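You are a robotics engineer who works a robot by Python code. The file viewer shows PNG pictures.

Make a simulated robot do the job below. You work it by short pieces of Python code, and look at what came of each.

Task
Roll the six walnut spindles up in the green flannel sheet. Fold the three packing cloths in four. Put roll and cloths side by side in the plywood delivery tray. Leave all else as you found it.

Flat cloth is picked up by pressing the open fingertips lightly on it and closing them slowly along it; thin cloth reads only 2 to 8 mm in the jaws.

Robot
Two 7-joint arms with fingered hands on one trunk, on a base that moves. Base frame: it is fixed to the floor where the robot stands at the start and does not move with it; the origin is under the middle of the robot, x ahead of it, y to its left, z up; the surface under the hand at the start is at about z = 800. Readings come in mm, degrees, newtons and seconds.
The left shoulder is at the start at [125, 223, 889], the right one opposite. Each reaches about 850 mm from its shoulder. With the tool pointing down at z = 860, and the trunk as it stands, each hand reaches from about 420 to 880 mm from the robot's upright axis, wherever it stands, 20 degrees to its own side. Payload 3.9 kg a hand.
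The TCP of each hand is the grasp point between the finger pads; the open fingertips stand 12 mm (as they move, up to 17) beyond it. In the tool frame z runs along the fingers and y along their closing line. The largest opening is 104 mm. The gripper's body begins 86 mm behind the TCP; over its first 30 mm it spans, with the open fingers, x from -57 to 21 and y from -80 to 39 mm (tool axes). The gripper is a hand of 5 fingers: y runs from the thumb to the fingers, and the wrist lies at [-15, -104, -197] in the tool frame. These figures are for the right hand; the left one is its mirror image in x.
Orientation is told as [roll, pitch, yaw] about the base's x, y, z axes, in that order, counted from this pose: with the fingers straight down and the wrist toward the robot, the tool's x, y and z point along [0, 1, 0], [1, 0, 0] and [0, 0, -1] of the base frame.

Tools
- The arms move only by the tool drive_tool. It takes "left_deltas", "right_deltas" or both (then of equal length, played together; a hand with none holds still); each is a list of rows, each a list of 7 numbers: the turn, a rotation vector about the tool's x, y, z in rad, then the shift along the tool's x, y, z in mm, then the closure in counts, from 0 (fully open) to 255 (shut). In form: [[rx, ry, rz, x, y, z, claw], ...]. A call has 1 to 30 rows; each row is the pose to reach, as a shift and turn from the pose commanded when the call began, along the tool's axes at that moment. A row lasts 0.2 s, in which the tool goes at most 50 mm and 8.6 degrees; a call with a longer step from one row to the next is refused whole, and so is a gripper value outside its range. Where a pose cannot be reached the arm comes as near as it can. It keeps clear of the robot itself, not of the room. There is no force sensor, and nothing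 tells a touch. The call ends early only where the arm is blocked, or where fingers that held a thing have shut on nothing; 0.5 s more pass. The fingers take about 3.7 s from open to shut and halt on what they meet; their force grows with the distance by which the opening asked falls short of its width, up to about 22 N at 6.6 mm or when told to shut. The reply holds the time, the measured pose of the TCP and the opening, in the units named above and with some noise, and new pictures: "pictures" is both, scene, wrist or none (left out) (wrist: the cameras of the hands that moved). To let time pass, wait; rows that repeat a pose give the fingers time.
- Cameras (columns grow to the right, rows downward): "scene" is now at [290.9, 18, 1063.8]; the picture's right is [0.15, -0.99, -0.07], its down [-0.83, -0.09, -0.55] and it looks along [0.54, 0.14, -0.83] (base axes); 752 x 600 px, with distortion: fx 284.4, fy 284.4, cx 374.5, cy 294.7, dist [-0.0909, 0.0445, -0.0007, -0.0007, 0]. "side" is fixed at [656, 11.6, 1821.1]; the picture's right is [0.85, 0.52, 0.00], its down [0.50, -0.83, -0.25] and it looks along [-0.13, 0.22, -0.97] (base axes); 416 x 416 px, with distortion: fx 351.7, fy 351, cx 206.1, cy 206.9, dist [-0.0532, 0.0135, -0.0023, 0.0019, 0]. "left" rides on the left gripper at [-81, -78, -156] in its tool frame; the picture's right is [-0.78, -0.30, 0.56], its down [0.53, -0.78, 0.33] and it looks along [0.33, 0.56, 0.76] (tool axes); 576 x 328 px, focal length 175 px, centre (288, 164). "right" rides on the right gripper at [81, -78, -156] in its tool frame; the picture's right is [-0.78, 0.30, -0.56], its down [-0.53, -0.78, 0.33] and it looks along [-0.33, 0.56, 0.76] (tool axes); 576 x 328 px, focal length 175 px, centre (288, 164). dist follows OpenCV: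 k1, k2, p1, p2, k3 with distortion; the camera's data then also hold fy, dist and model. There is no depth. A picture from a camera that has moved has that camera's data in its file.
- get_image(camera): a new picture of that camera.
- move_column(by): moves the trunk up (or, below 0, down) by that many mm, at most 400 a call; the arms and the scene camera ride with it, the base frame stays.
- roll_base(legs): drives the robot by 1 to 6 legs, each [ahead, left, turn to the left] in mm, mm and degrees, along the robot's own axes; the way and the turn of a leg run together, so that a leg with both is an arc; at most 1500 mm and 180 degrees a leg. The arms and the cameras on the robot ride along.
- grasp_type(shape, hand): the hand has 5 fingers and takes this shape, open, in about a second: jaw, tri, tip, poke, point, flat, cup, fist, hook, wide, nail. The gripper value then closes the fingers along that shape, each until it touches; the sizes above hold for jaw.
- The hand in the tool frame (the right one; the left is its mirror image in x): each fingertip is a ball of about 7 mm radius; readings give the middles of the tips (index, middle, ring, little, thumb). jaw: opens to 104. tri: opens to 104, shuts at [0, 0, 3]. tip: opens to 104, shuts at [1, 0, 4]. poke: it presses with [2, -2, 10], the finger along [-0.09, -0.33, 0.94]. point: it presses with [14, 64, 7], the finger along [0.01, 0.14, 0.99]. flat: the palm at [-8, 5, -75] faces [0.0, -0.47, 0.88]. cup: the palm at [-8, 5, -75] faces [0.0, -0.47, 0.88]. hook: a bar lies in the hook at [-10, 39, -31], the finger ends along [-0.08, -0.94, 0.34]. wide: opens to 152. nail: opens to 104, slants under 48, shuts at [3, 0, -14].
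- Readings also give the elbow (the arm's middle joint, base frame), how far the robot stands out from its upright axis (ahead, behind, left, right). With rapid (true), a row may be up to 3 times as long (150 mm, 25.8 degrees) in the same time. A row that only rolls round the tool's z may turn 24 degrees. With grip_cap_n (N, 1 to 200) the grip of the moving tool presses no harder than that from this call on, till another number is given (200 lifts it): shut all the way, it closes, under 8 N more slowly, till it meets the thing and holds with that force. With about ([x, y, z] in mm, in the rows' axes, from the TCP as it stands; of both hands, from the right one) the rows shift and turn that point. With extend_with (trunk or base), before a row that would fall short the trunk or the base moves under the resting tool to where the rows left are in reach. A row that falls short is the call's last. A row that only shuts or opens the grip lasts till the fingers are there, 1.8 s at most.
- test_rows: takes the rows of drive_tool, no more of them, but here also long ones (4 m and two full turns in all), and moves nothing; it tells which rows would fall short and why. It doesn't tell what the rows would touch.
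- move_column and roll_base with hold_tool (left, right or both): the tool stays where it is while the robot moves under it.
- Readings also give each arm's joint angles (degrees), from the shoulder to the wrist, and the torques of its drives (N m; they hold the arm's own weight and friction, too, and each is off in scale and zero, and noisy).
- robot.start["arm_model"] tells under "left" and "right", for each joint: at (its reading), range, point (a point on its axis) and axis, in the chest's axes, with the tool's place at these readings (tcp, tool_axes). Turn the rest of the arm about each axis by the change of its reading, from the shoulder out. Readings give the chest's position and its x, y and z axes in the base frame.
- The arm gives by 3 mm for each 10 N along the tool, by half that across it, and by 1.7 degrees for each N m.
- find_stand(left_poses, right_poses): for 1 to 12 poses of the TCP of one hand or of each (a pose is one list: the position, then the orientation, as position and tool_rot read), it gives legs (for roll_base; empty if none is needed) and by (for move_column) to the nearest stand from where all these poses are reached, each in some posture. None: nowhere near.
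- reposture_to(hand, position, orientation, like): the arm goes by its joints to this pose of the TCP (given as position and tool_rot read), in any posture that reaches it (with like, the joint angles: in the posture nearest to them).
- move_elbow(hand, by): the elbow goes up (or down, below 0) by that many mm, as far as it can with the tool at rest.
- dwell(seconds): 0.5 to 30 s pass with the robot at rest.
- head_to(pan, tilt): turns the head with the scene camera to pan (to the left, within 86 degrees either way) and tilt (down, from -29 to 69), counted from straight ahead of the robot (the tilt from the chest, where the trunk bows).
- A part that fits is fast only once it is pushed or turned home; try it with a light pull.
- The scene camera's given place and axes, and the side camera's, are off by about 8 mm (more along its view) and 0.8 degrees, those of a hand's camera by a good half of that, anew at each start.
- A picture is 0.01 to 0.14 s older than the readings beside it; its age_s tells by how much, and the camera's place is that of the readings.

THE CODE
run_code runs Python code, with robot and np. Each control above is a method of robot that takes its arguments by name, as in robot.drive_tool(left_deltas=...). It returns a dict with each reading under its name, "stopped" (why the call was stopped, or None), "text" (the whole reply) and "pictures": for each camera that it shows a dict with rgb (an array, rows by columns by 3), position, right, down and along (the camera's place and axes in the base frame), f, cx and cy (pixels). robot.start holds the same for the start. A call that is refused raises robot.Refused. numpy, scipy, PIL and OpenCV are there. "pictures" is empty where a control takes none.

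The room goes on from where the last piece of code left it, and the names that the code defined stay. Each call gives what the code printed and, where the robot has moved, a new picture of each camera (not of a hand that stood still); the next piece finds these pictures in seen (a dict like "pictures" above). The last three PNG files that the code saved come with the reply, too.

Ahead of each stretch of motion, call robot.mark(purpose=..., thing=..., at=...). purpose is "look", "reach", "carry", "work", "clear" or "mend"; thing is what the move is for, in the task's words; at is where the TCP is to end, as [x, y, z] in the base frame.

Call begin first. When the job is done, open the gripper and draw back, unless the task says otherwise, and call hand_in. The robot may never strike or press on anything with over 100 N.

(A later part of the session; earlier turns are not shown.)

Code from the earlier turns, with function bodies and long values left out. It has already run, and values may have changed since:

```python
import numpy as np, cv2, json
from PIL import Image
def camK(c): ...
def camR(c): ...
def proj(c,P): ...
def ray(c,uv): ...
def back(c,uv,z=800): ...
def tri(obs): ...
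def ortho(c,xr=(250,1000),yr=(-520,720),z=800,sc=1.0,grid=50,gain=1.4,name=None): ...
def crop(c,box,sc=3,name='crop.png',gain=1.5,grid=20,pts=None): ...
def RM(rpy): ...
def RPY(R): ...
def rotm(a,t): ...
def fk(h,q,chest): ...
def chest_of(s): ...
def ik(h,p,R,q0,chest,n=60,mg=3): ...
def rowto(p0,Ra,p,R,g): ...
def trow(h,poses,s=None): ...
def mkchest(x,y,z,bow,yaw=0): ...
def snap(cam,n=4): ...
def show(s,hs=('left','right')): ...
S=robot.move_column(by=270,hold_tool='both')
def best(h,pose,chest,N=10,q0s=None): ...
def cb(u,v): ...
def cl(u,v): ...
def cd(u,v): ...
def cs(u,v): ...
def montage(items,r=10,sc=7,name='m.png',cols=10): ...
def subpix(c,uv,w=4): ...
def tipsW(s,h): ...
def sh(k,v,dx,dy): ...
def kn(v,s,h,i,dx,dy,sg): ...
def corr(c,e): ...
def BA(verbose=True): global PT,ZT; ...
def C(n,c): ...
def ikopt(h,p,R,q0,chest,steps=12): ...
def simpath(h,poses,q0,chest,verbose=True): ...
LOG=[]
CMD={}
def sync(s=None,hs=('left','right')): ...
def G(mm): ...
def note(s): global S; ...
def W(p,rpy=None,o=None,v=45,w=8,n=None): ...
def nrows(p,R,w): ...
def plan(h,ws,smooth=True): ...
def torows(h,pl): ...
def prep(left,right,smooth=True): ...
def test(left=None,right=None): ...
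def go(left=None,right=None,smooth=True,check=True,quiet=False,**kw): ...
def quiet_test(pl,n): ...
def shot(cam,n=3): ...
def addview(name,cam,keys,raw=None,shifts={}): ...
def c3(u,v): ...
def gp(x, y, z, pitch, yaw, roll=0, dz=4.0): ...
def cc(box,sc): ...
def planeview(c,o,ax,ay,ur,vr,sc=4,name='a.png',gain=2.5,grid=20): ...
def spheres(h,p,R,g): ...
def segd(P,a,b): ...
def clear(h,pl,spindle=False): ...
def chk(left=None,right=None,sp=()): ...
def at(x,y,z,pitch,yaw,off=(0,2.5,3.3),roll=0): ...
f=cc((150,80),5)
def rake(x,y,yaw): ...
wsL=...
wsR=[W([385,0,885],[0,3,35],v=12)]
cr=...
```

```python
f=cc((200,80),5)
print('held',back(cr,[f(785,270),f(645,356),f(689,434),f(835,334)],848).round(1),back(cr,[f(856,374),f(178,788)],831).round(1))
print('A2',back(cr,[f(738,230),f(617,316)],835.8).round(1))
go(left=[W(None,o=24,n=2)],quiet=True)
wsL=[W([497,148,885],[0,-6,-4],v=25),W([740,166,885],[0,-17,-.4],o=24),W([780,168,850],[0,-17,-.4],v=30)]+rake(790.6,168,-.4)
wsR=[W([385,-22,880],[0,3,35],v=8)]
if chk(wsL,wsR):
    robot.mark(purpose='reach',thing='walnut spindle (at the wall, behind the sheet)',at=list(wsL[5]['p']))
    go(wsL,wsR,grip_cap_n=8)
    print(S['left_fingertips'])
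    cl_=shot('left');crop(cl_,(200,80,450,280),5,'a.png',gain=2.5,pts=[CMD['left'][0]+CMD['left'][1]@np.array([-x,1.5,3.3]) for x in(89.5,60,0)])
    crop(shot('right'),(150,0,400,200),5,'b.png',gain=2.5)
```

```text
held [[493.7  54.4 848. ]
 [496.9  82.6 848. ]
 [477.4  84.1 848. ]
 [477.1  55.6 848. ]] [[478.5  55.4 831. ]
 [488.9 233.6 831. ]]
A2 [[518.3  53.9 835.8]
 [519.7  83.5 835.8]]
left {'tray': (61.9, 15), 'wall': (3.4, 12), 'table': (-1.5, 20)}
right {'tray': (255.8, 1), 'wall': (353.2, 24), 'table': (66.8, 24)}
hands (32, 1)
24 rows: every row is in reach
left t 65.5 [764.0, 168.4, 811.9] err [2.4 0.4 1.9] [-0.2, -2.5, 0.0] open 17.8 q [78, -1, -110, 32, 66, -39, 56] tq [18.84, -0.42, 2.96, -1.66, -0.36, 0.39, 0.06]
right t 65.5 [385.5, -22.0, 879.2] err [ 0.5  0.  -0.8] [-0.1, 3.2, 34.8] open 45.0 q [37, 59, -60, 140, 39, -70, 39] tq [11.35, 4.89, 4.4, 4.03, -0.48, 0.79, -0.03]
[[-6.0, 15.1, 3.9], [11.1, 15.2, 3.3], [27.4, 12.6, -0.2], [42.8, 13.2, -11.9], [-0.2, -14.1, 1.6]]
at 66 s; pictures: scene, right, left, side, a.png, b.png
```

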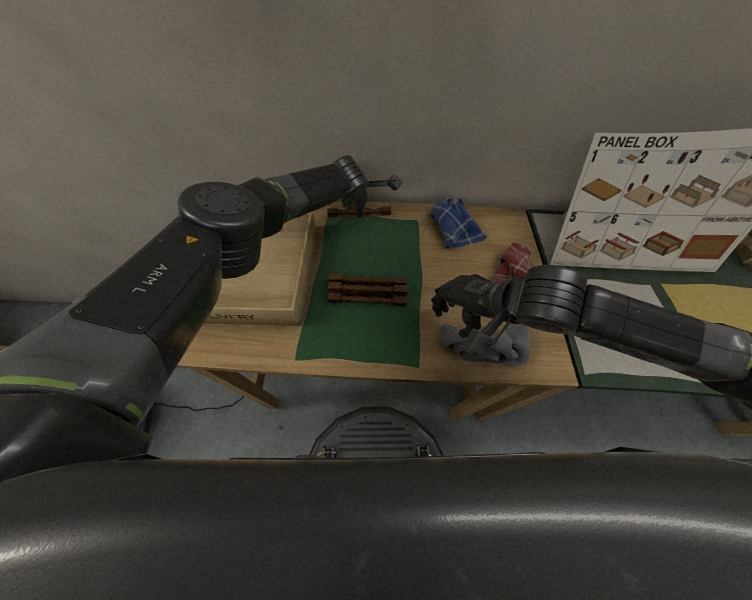

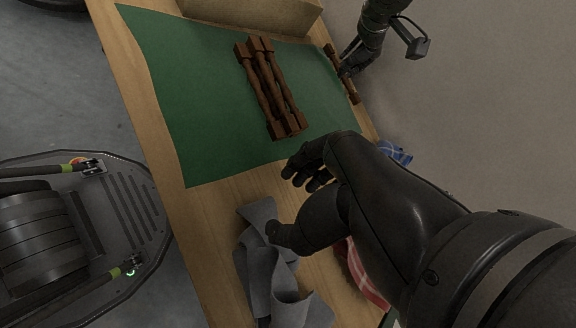

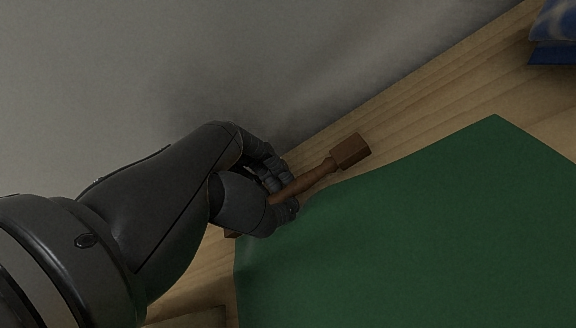

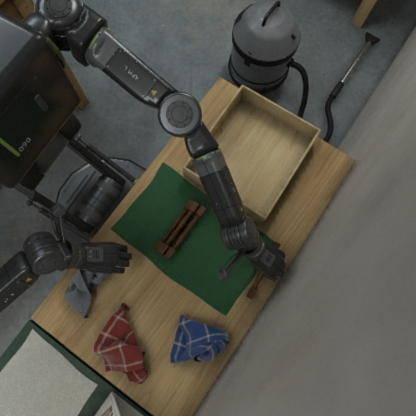

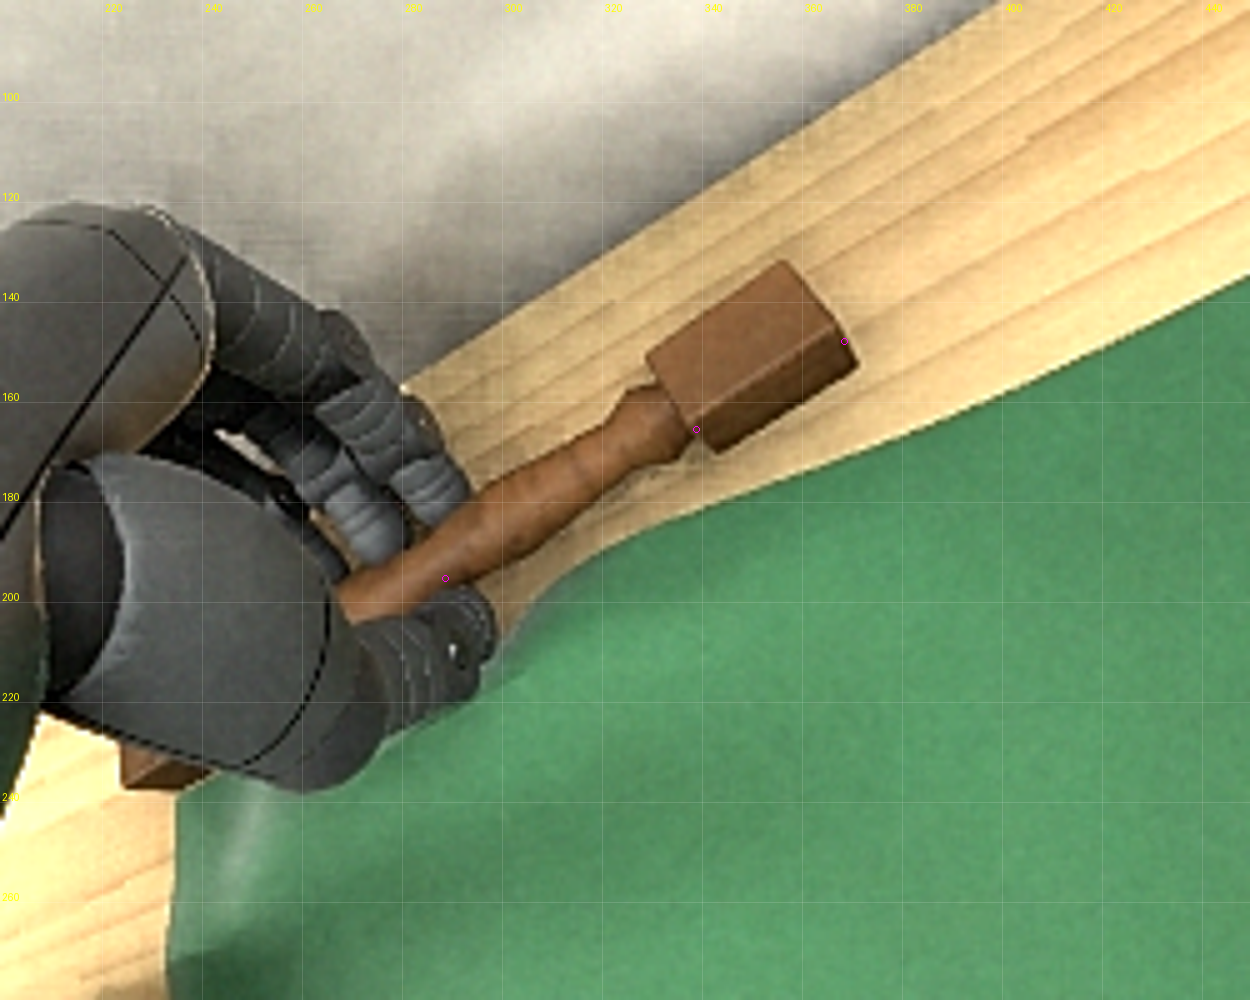

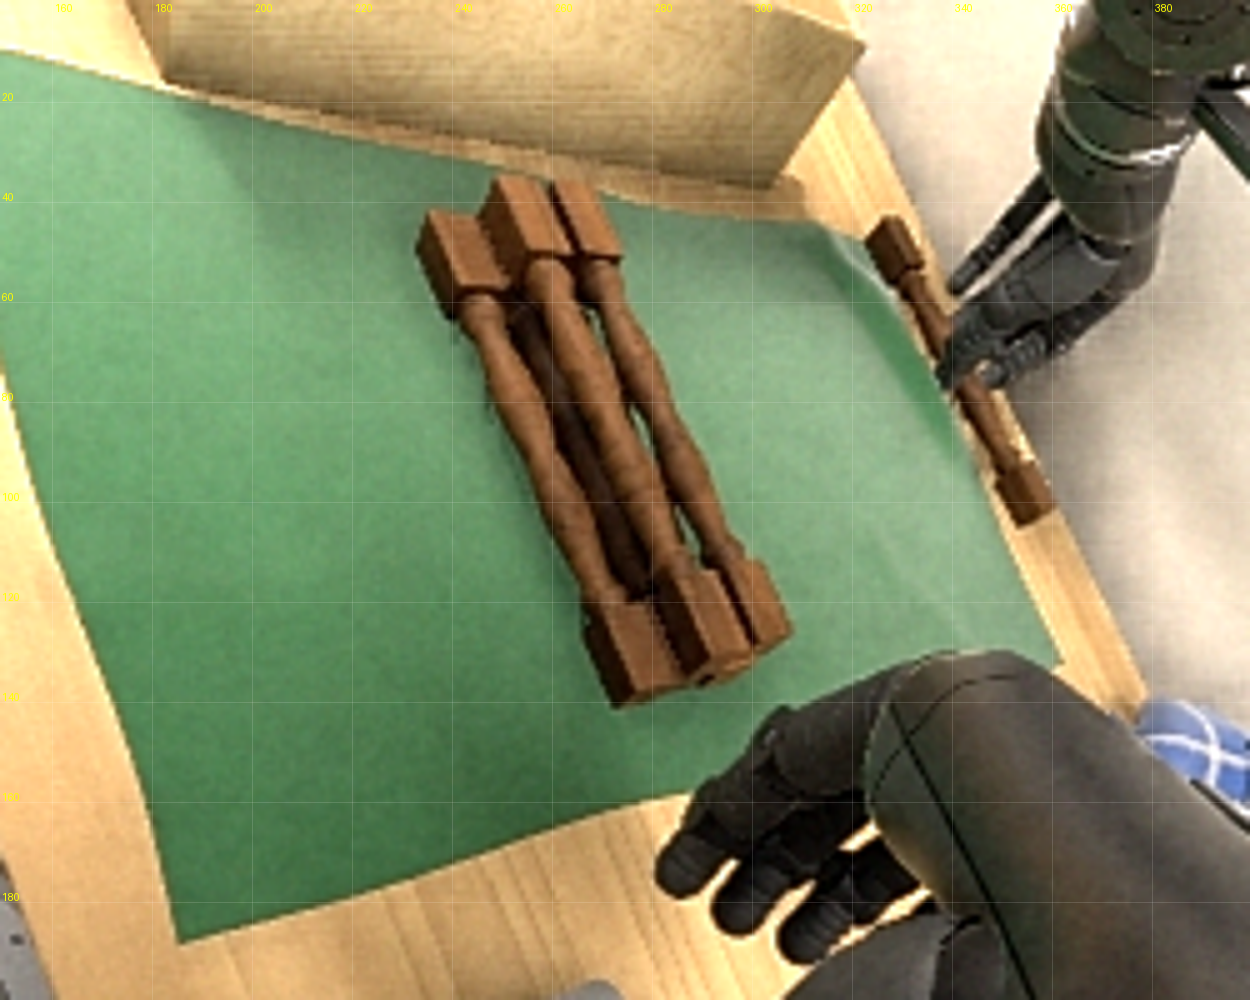

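```python
wsL=[W([764,168,828],v=10),W([735,165,868],v=40),W([540,148,872],[0,-4,-4],v=48),W(*at(474,145,860,-5,-4.8),v=35),W(*at(472.6,145,839.8,-6,-4.8),v=10)]
if chk(wsL,None,['left']):
    robot.mark(purpose='carry',thing='walnut spindle onto the flannel sheet',at=list(wsL[-1]['p']))
    go(wsL,None,grip_cap_n=8)
    cr=shot('left');crop(cr,(200,80,450,280),5,'a.png',gain=2.5)
    crop(shot('right'),(150,0,400,200),5,'b.png',gain=2.5)
```

```text
left {'tray': (28.9, 5), 'wall': (20.1, 2), 'table': (-1.6, 1)}
hands (40, 14)
14 rows: every row is in reach
left t 68.7 [470.6, 144.7, 842.9] err [ 0.8 -0.5  0.1] [0.1, -5.8, -4.5] open 15.5 q [87, 18, -120, 118, 27, -79, 116] tq [14.84, -0.37, 5.79, 0.3, -0.87, -0.17, 0.05]
at 69 s; pictures: scene, left, side, a.png, b.png
```

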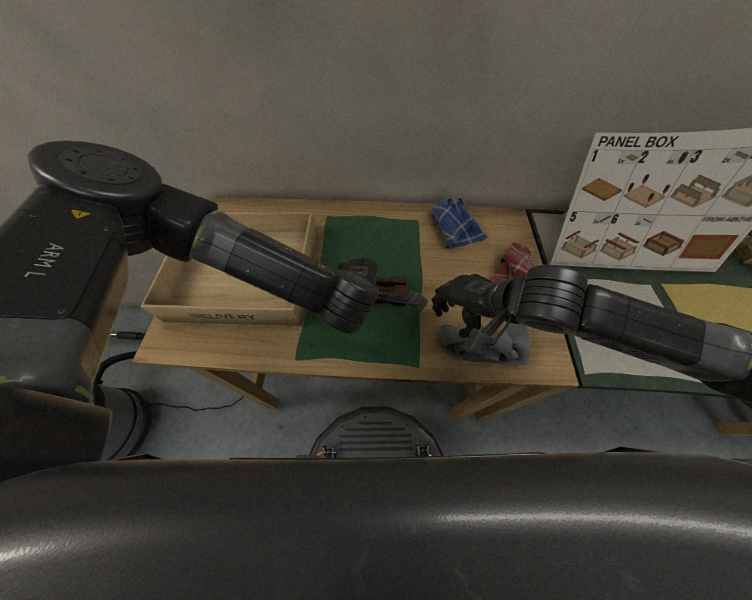

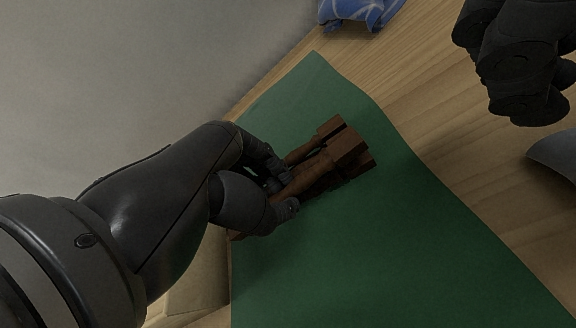

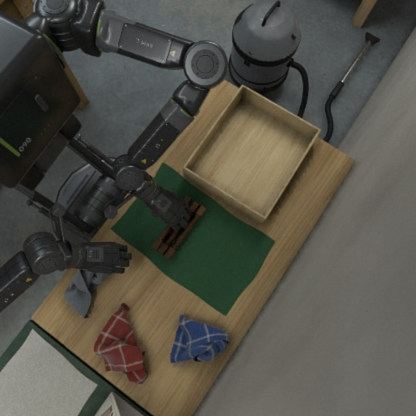

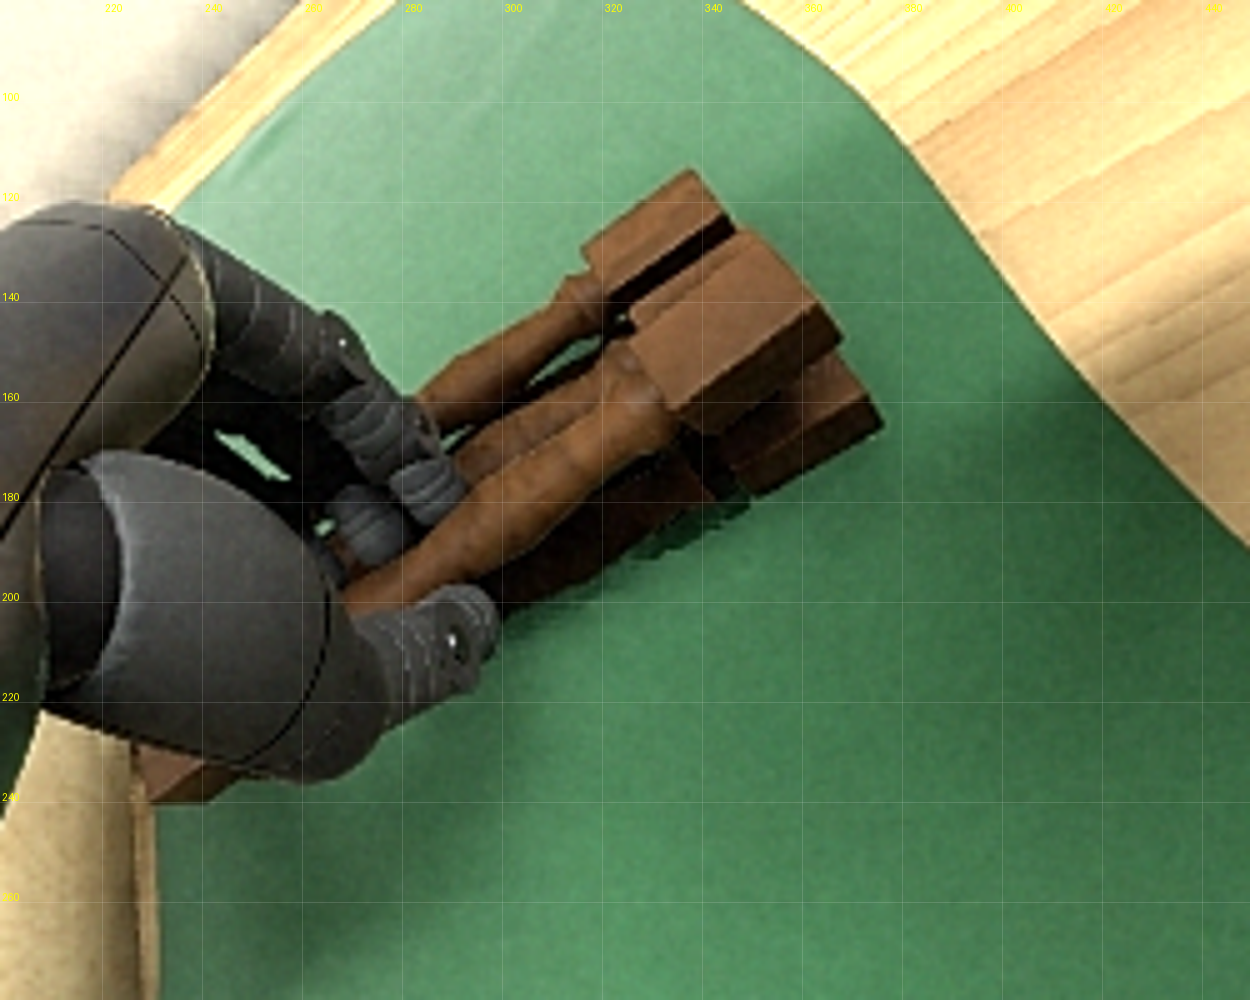

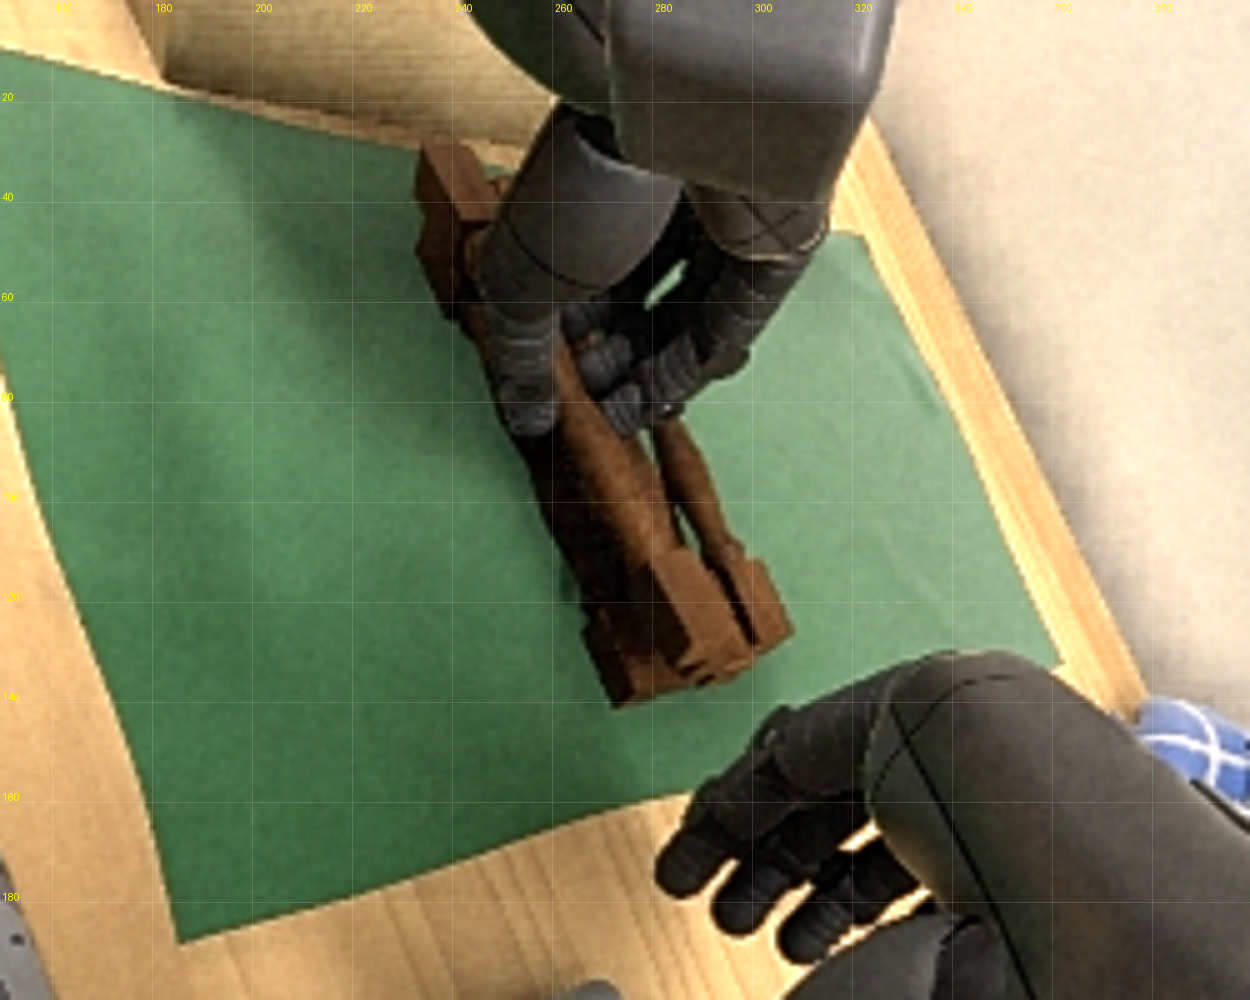

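```python
print('held',back(cr,[f(760,243),f(812,302),f(677,414),f(630,340)],848.5).round(1),back(cr,[f(843,337),f(710,436),f(206,801)],831.3).round(1))
print('B2',back(cr,[f(738,230),f(628,315)],835.8).round(1),'A2',back(cr,[f(694,168),f(726,213),f(606,297)],835.8).round(1),'C',back(cr,[f(868,396)],818.6).round(1))
for yaw in(25,35,45):
    test(left=[W([470,150,880]),W([365,255,860],[0,3,-yaw-4]),W([355,258,811],[0,-2,-yaw-4]),W([400,250,890],[0,5,-yaw-4]),W([545,225,880],[0,5,-yaw-4]),W([535,225,815],[0,5,-yaw-4])],
     right=[W([385,0,880]),W([345,70,860],[0,3,yaw-4]),W([340,72,811],[0,-2,yaw-4]),W([385,66,890],[0,5,yaw-4]),W([530,45,880],[0,5,yaw-4]),W([520,45,815],[0,5,yaw-4])])
```

```text
held [[482.8  55.6 848.5]
 [465.7  56.1 848.5]
 [463.1  85.1 848.5]
 [483.   84.5 848.5]] [[467.3  54.1 831.3]
 [466.1  83.8 831.3]
 [462.5 227.2 831.3]]
B2 [[499.4  55.3 835.8]
 [499.2  82.9 835.8]] A2 [[521.5  53.2 835.8]
 [505.1  54.7 835.8]
 [507.2  84.5 835.8]] C [[461.3  56.4 818.6]]
16 rows: every row is in reach
17 rows: every row is in reach
18 rows: every row is in reach
at 69 s; pictures: scene, side
```

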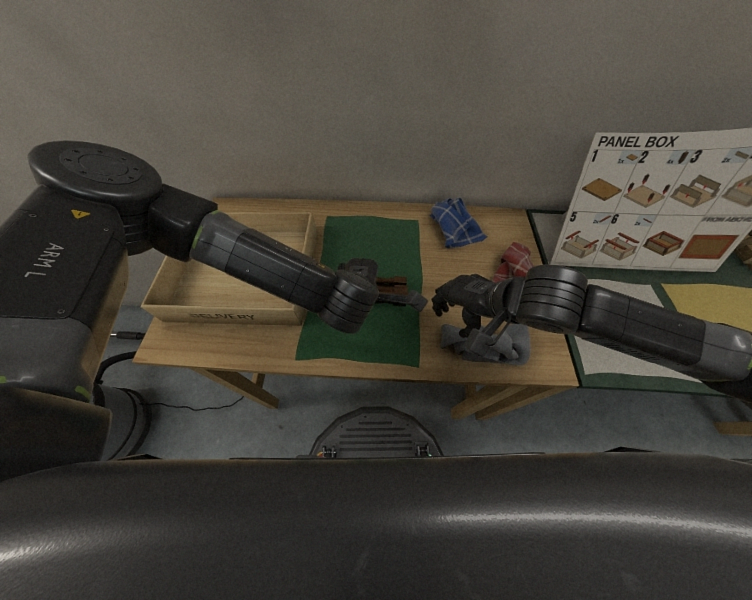

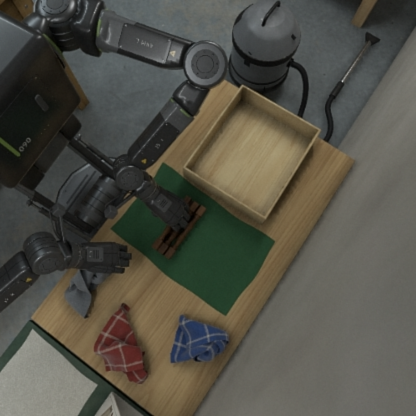

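```python
go(left=[W(*at(472.8,145,839.6,-6,-9.4),n=2),W(None,o=24,n=2)],quiet=True)
wsL=[W([466,152,875],[0,-4,-10],v=20),W([385,250,868],[0,4,-30],o=50,v=40)]
wsR=[W([365,50,865],[0,3,24],o=50,v=20)]
if chk(wsL,wsR):
    robot.mark(purpose='reach',thing='near edge of the flannel sheet',at=[360,255,811])
    go(wsL,wsR)
    crop(shot('right'),(100,0,400,260),4,'b.png',gain=2.5)
    ortho(shot('side'),xr=(290,600),yr=(-20,330),z=820,sc=3,name='a.png',grid=20)
```

```text
left {'tray': (11.7, 6), 'wall': (303.7, 1), 'table': (38.4, 1)}
right {'tray': (207.2, 6), 'wall': (356.2, 1), 'table': (51.6, 4)}
hands (12, 4)
6 rows: every row is in reach
left t 73.2 [385.1, 249.4, 868.3] err [ 0.1 -0.6  0.3] [-0.1, 3.9, -29.7] open 49.9 q [94, 48, -125, 138, 29, -58, 82] tq [11.92, -0.61, 5.19, 1.18, -0.65, 0.17, 0.07]
right t 73.2 [365.5, 49.9, 864.1] err [ 0.5 -0.1 -0.9] [0.1, 3.2, 23.9] open 49.0 q [34, 40, -66, 140, 20, -90, 55] tq [12.57, 2.35, 4.15, 5.69, -0.5, 0.66, -0.12]
at 73 s; pictures: scene, right, left, side, b.png, a.png
```

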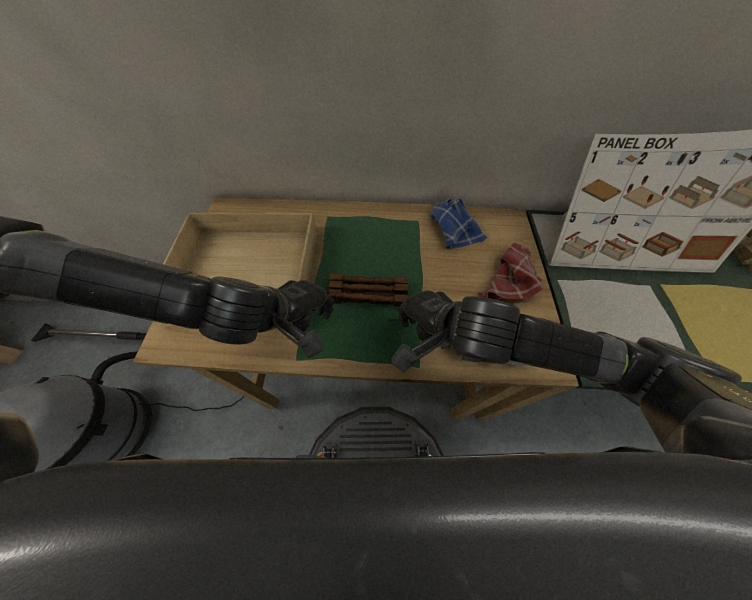

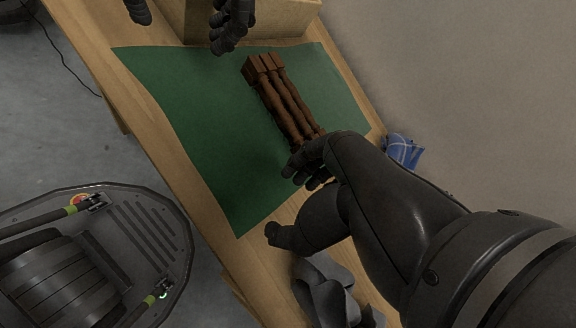

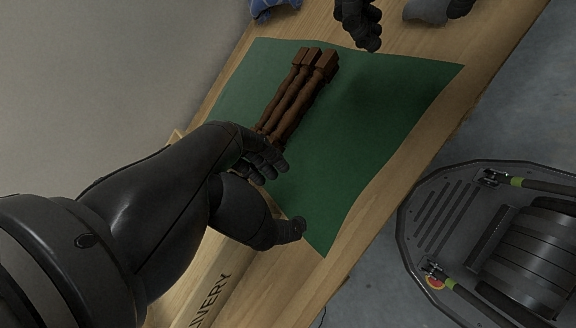

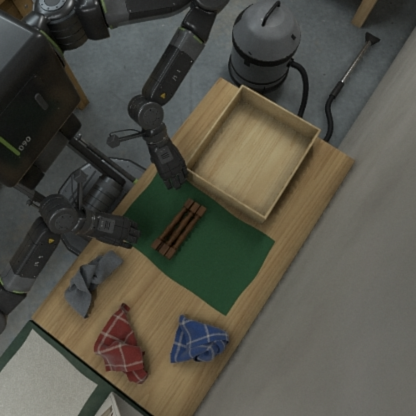

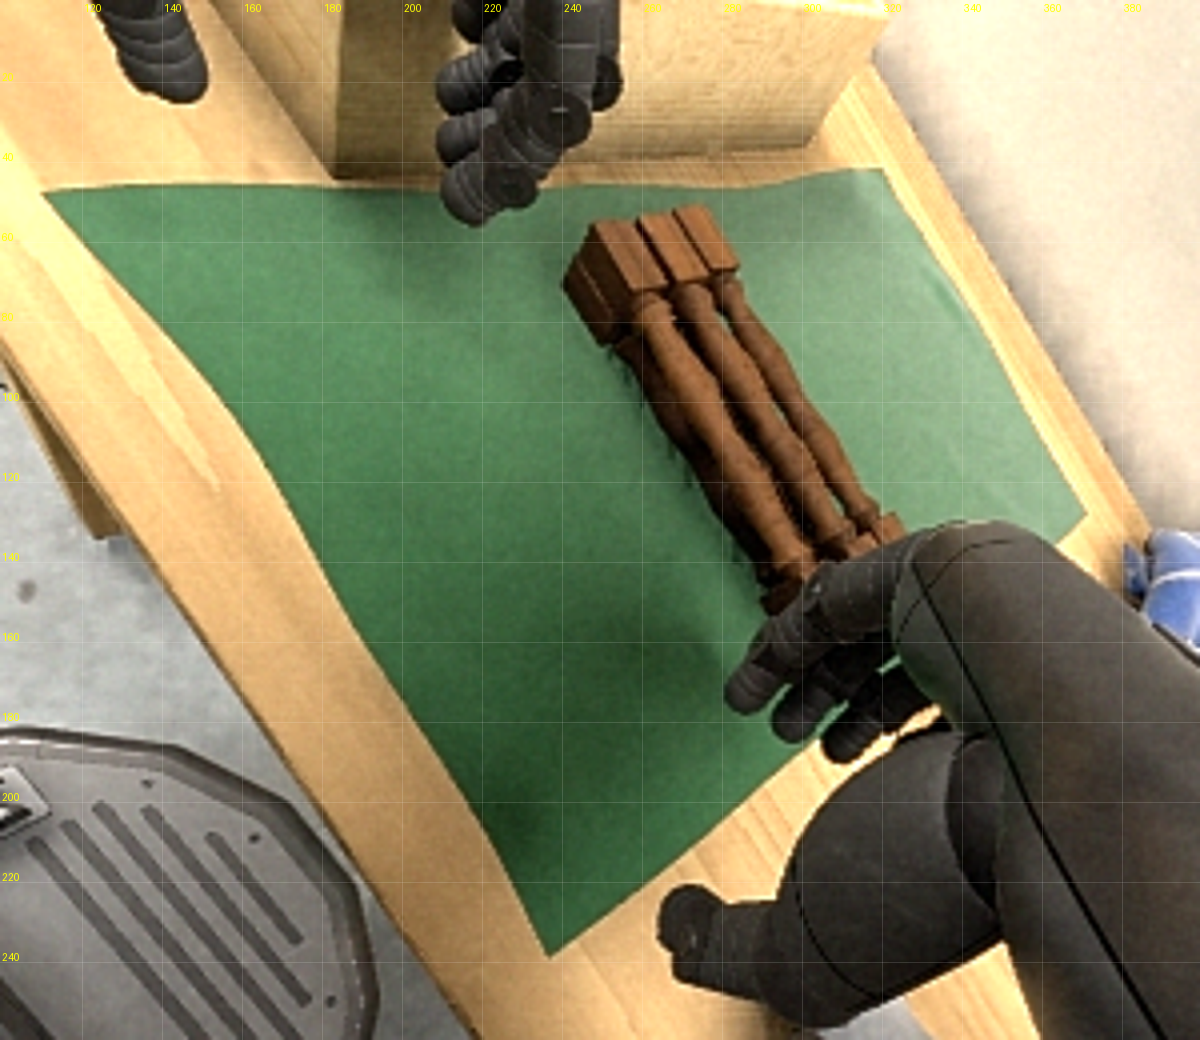

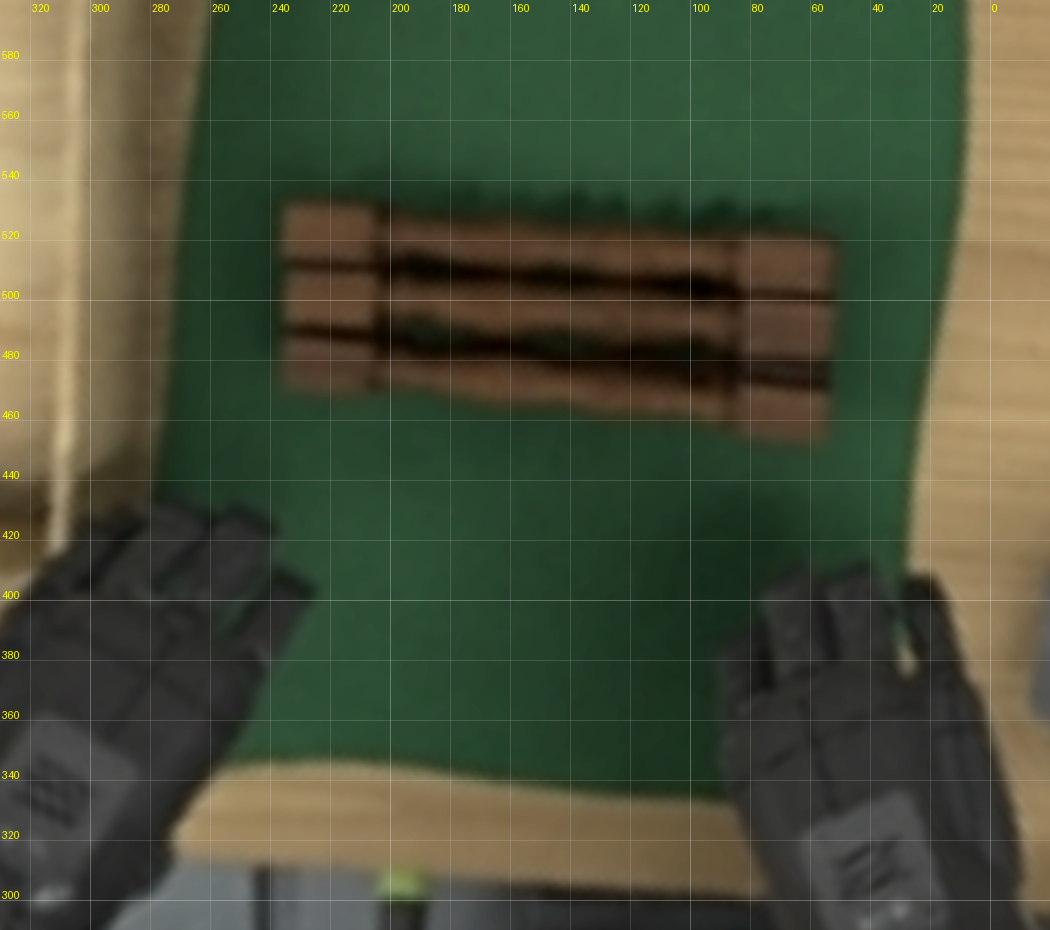

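```python
cl_=shot('left');cr=shot('right')
a=ortho(cl_,xr=(290,420),yr=(10,320),z=801.3,sc=3.5,name=None,grid=10);b=ortho(cr,xr=(290,420),yr=(10,320),z=801.3,sc=3.5,name=None,grid=10)
M=Image.new('RGB',(a.width,a.height*2));M.paste(a,(0,0));M.paste(b,(0,a.height));M.save('a.png')
def dirv(yaw): return np.array([np.cos(np.radians(yaw)),np.sin(np.radians(yaw)),0])
def pinch(T,yaw,o=26,z=810.3,pitch=-1.5,fix=1.0,hover=14,v=30):
    # T: where the thumb's ball touches down; fix=1 keeps the fingers still, 0.5 closes about the middle, 0 keeps the thumb still
    d=dirv(yaw);p0=np.array([T[0],T[1],z])+d*(o/2+7.5);rp=[0,pitch,yaw]
    down=[W(p0+[0,0,hover],rp,o=o,v=v),W(p0,rp,o=o,v=7)]
    n=int(np.ceil(o/5.3));cl=[]
    for i in range(1,n+1):
        oi=o*(1-i/n);cl.append(W(p0+d*(o-oi)/2*(2*fix-1),rp,o=oi,n=1))
    cl.append(W(cl[-1]['p']+d*1.5*(2*fix-1),rp,o=0,n=2))
    return down,cl
dL,cL=pinch((335,268),-29);dR,cR=pinch((318.5,62),21)
chk(dL+cL,dR+cR)
```

```text
left {'tray': (4.9, 2), 'wall': (382.2, 1), 'table': (-1.2, 9)}
right {'tray': (194.3, 11), 'wall': (390.5, 1), 'table': (-1.2, 9)}
hands (32, 11)
11 rows: every row is in reach
at 73 s; pictures: scene, side, a.png
```

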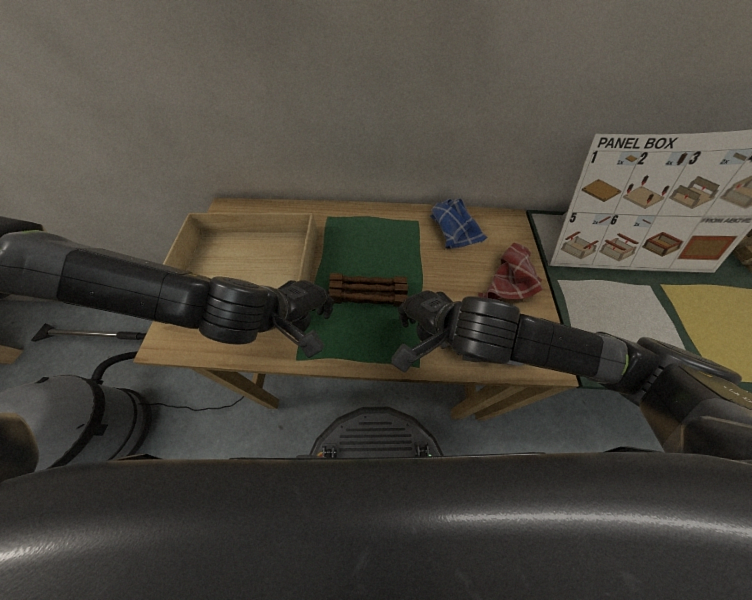

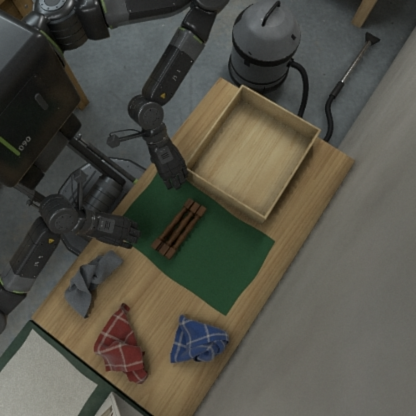

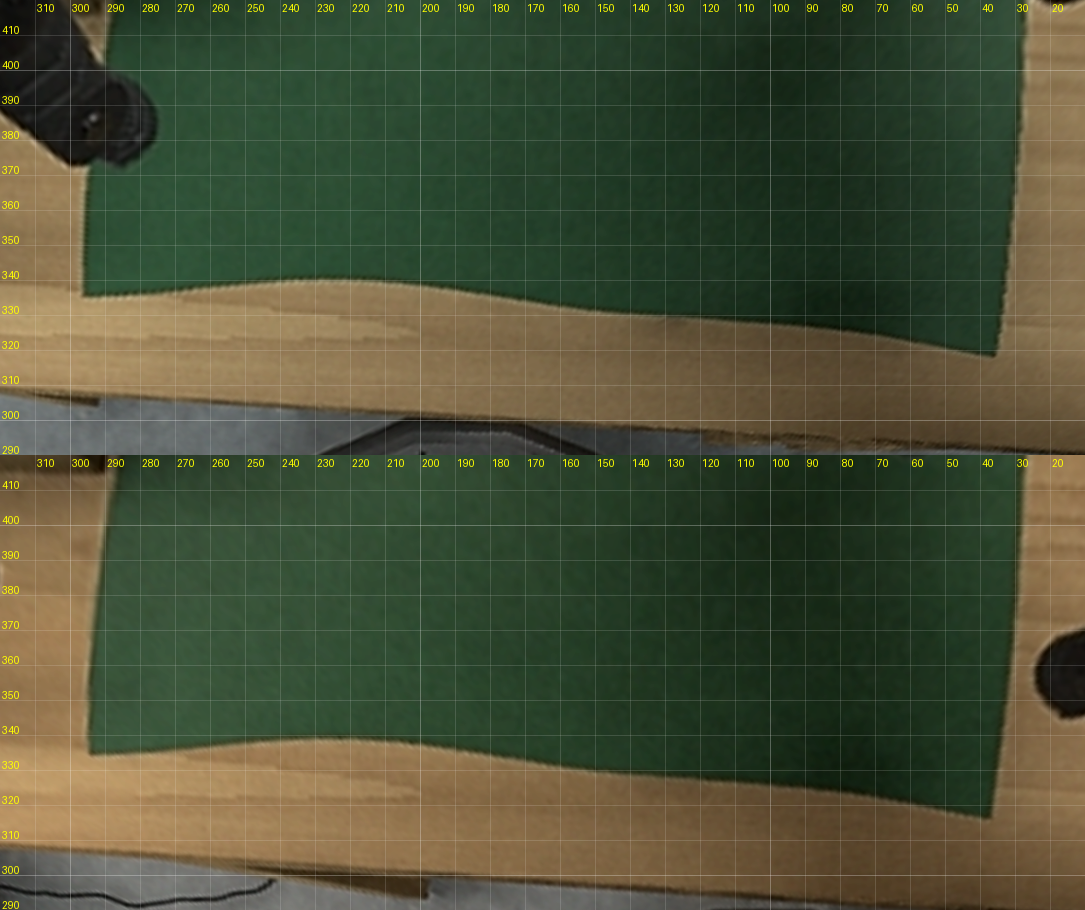

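```python
sync()
dL,cL=pinch((338.5,258),-29);dR,cR=pinch((322,64),21)
if chk(dL+cL,dR+cR):
    robot.mark(purpose='reach',thing='near edge of the flannel sheet',at=list(cL[-1]['p']))
    go(dL,dR,grip_cap_n=12)
    go(cL,cR,grip_cap_n=12,smooth=False)
    print(S['left_fingertips'],S['right_fingertips'])
    crop(shot('right'),(100,0,400,280),4,'a.png',gain=2.5);crop(shot('left'),(176,0,476,280),4,'b.png',gain=2.5)
```

```text
left {'tray': (9.0, 1), 'wall': (381.1, 1), 'table': (-1.2, 9)}
right {'tray': (191.6, 11), 'wall': (389.2, 1), 'table': (-1.2, 9)}
hands (20, 11)
11 rows: every row is in reach
left t 74.6 [356.7, 248.7, 810.4] err [0.3 0.6 0.1] [0.4, -1.4, -29.3] open 24.7 q [75, 50, -124, 138, 4, -62, 88] tq [9.07, 1.19, 3.76, 2.28, -0.47, 0.06, 0.05]
right t 74.6 [340.7, 71.0, 809.9] err [-0.4 -0.3 -0.4] [-0.2, -1.4, 21.1] open 26.5 q [26, 37, -75, 136, 0, -85, 61] tq [9.06, 2.23, 3.19, 6.17, -0.76, 0.64, 0.0]
left t 76.7 [368.9, 241.6, 811.0] err [-0.2  0.6  0.7] [0.4, -1.5, -29.3] open 5.8 q [76, 48, -123, 136, 7, -62, 87] tq [10.88, 1.66, 4.53, 2.03, -0.57, 0.2, -0.02]
right t 76.7 [354.2, 76.5, 812.9] err [-0.5 -0.   2.6] [-0.2, -1.5, 21.1] open 0.0 q [27, 36, -74, 135, 2, -85, 60] tq [10.02, 2.19, 2.69, 4.67, -0.52, 0.08, -0.12]
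[[-5.7, 7.2, 2.9], [11.1, 7.6, 1.8], [28.1, 5.1, -0.2], [43.1, 6.5, -11.9], [0.2, -2.0, 0.3]] [[6.3, 6.6, 4.4], [-11.1, 2.3, 4.9], [-26.7, 0.1, 1.0], [-42.8, 2.1, -11.9], [0.3, -5.0, 4.0]]
at 77 s; pictures: scene, right, left, side, a.png, b.png
```

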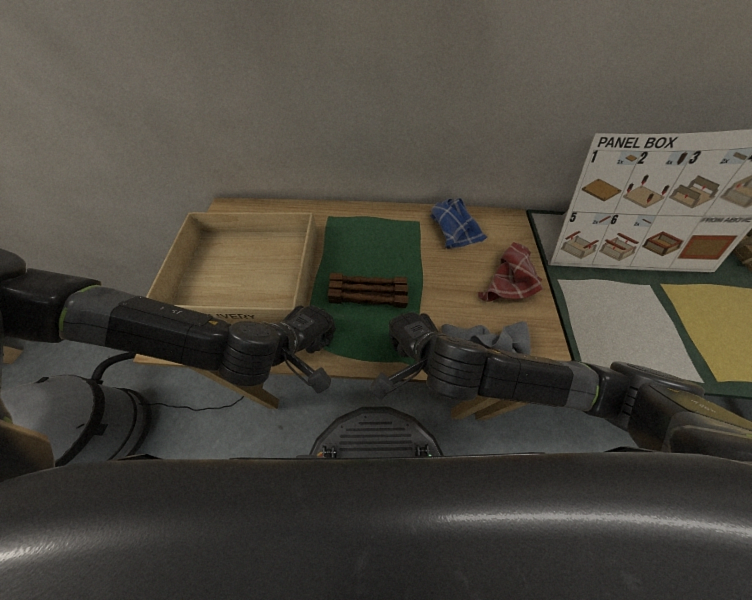

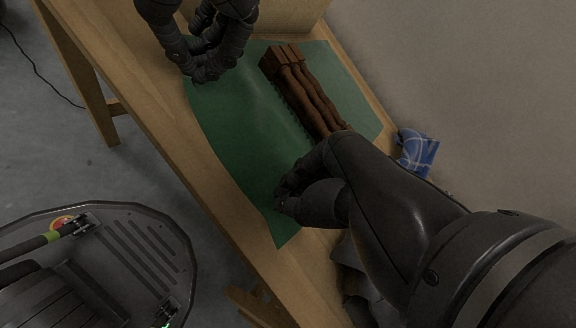

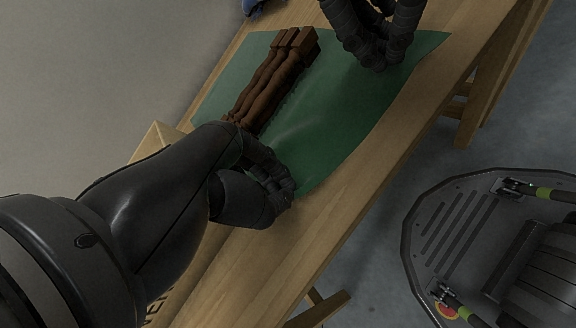

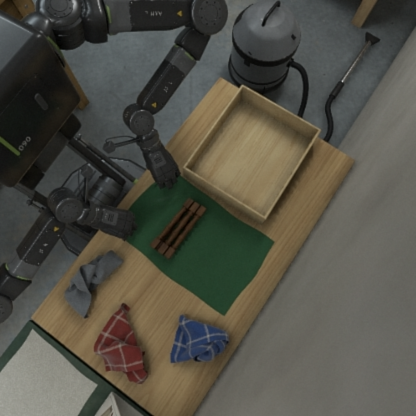

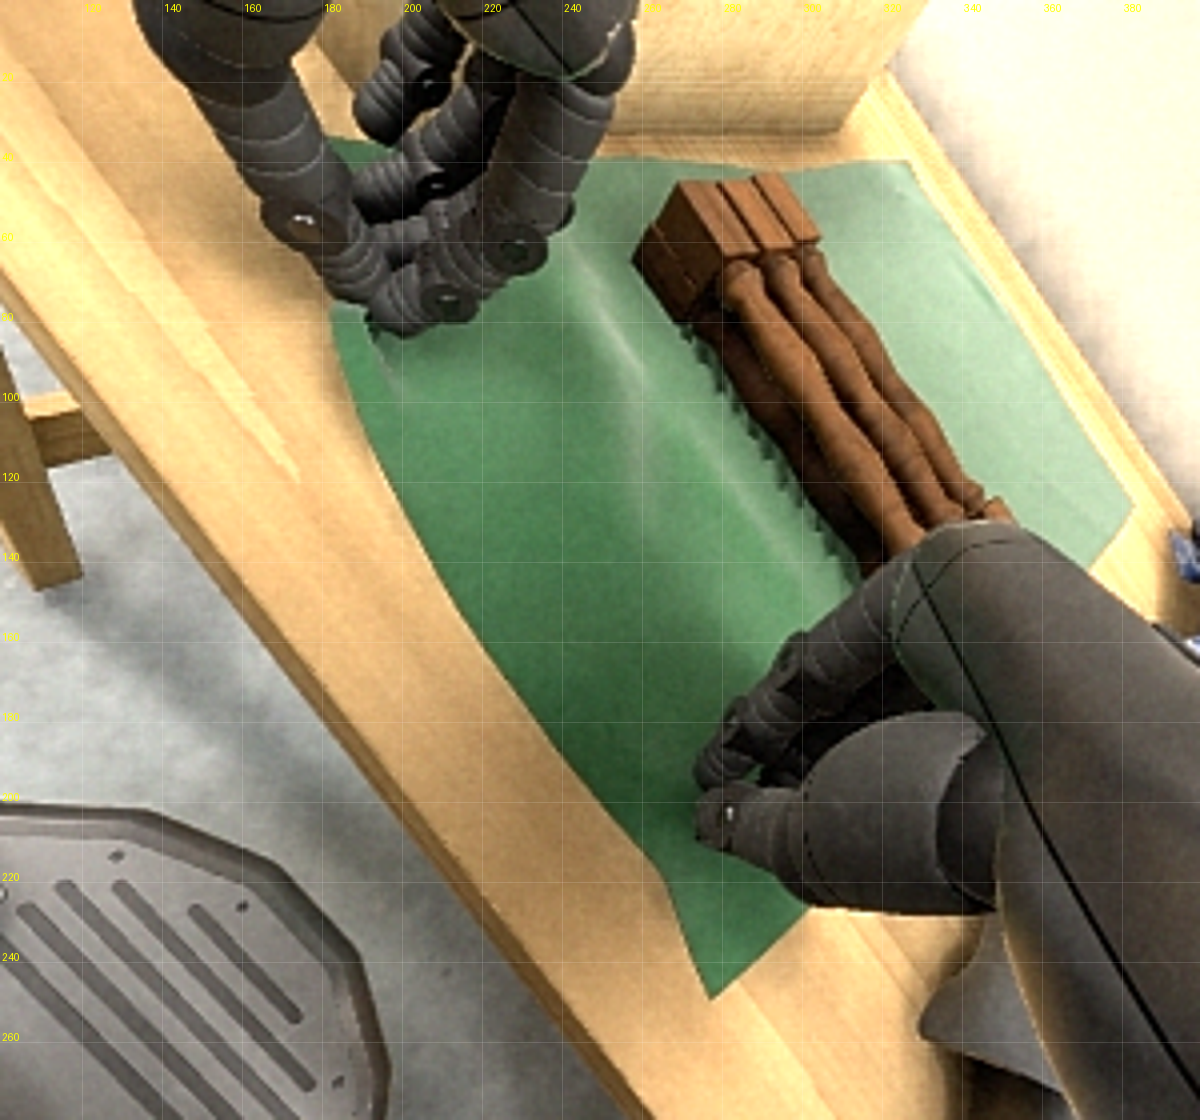

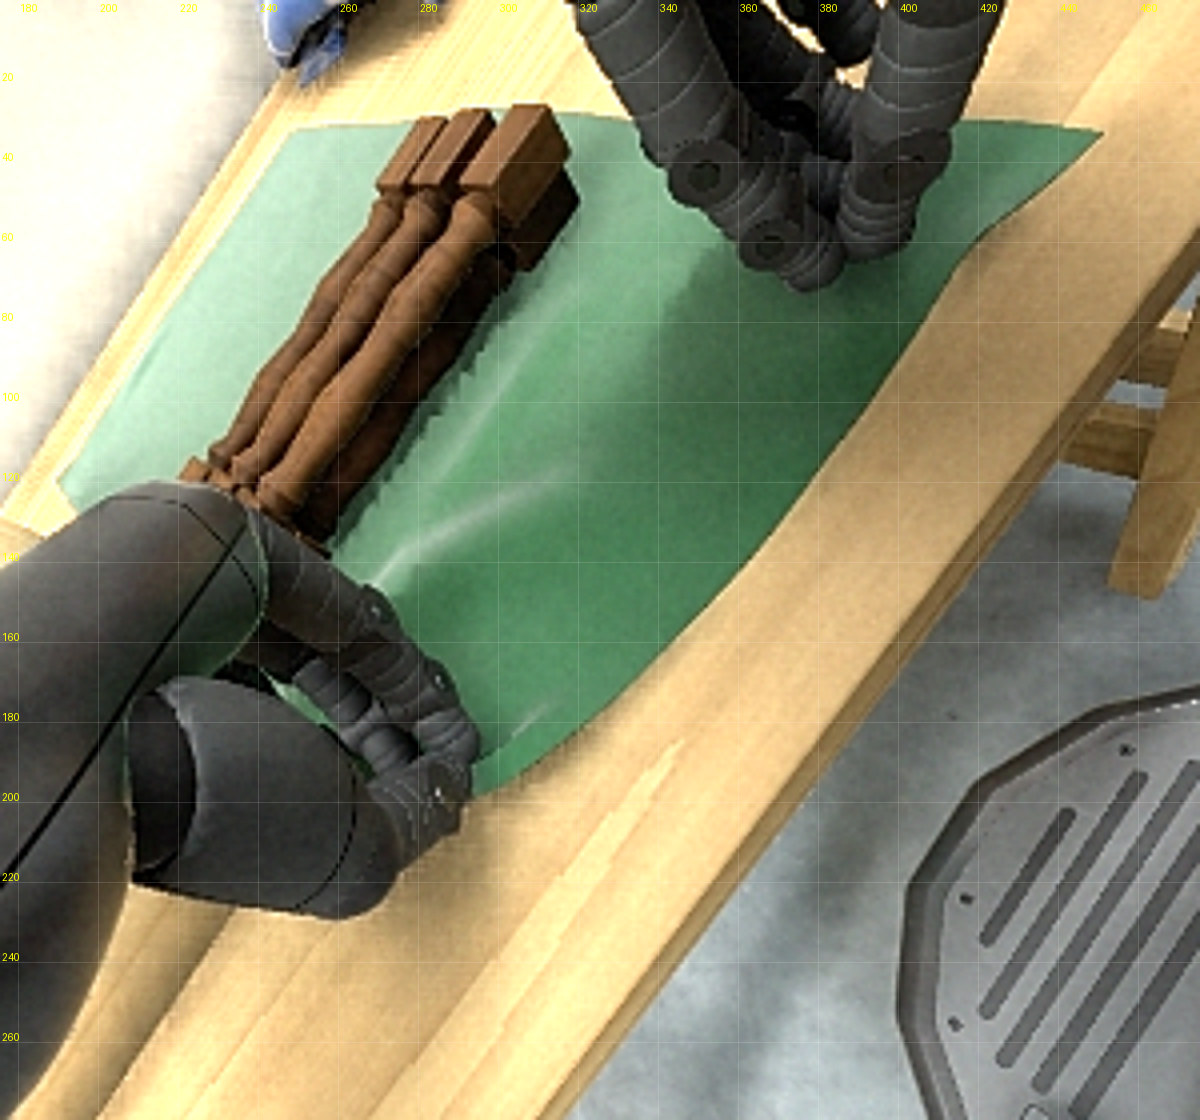

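```python
for s in LOG[-3:]:
    for h in('left','right'):
        print(s['t'],h,s[h+'_position'],s[h+'_opening'],s[h+'_fingertips'],'tipz',(tipsW(s,h)[:,2]-7).round(1),s[h+'_joint torques'])
cr=shot('right',5);cl_=shot('left',5)
p,R,_=CMD['left'];a=planeview(cr,p,R[:,1],R[:,2],(-60,60),(-50,40),6,None)
p,R,_=CMD['right'];b=planeview(cl_,p,R[:,1],R[:,2],(-60,60),(-50,40),6,None)
M=Image.new('RGB',(a.width*2,a.height));M.paste(a,(0,0));M.paste(b,(a.width,0));M.save('a.png')
ortho(shot('side',5),xr=(290,600),yr=(-20,330),z=803,sc=3,name='b.png',grid=20)
```

```text
73.2 left [385.1, 249.4, 868.3] 49.9 [[-6.5, 32.0, 4.4], [11.2, 31.6, 4.1], [28.6, 32.5, -0.3], [42.6, 33.5, -12.8], [-0.4, -32.7, 3.3]] tipz [854.7 855.  859.3 871.7 860.2] [11.92, -0.61, 5.19, 1.18, -0.65, 0.17, 0.07]
73.2 right [365.5, 49.9, 864.1] 49.0 [[5.9, 31.9, 4.1], [-10.9, 32.1, 3.6], [-27.2, 31.4, 0.5], [-43.4, 33.4, -12.2], [-0.1, -33.3, 2.8]] tipz [851.2 851.7 854.8 867.3 856.2] [12.57, 2.35, 4.15, 5.69, -0.5, 0.66, -0.12]
74.6 left [356.7, 248.7, 810.4] 24.7 [[-6.4, 14.1, 2.2], [11.3, 17.7, 2.9], [27.6, 15.6, -0.4], [43.2, 18.2, -12.6], [-1.0, -9.8, -0.9]] tipz [801.5 801.  804.4 816.7 804.1] [9.07, 1.19, 3.76, 2.28, -0.47, 0.06, 0.05]
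74.6 right [340.7, 71.0, 809.9] 26.5 [[6.4, 14.8, 1.4], [-11.0, 16.7, 2.4], [-27.2, 21.5, -0.3], [-43.1, 23.8, -12.1], [0.4, -8.1, -0.5]] tipz [801.8 800.9 803.8 815.7 803.2] [9.06, 2.23, 3.19, 6.17, -0.76, 0.64, 0.0]
76.7 left [368.9, 241.6, 811.0] 5.8 [[-5.7, 7.2, 2.9], [11.1, 7.6, 1.8], [28.1, 5.1, -0.2], [43.1, 6.5, -11.9], [0.2, -2.0, 0.3]] tipz [801.2 802.5 804.5 816.4 803.6] [10.88, 1.66, 4.53, 2.03, -0.57, 0.2, -0.02]
76.7 right [354.2, 76.5, 812.9] 0.0 [[6.3, 6.6, 4.4], [-11.1, 2.3, 4.9], [-26.7, 0.1, 1.0], [-42.8, 2.1, -11.9], [0.3, -5.0, 4.0]] tipz [801.7 801.1 805.  818.  801.8] [10.02, 2.19, 2.69, 4.67, -0.52, 0.08, -0.12]
at 77 s; pictures: a.png, b.png
```

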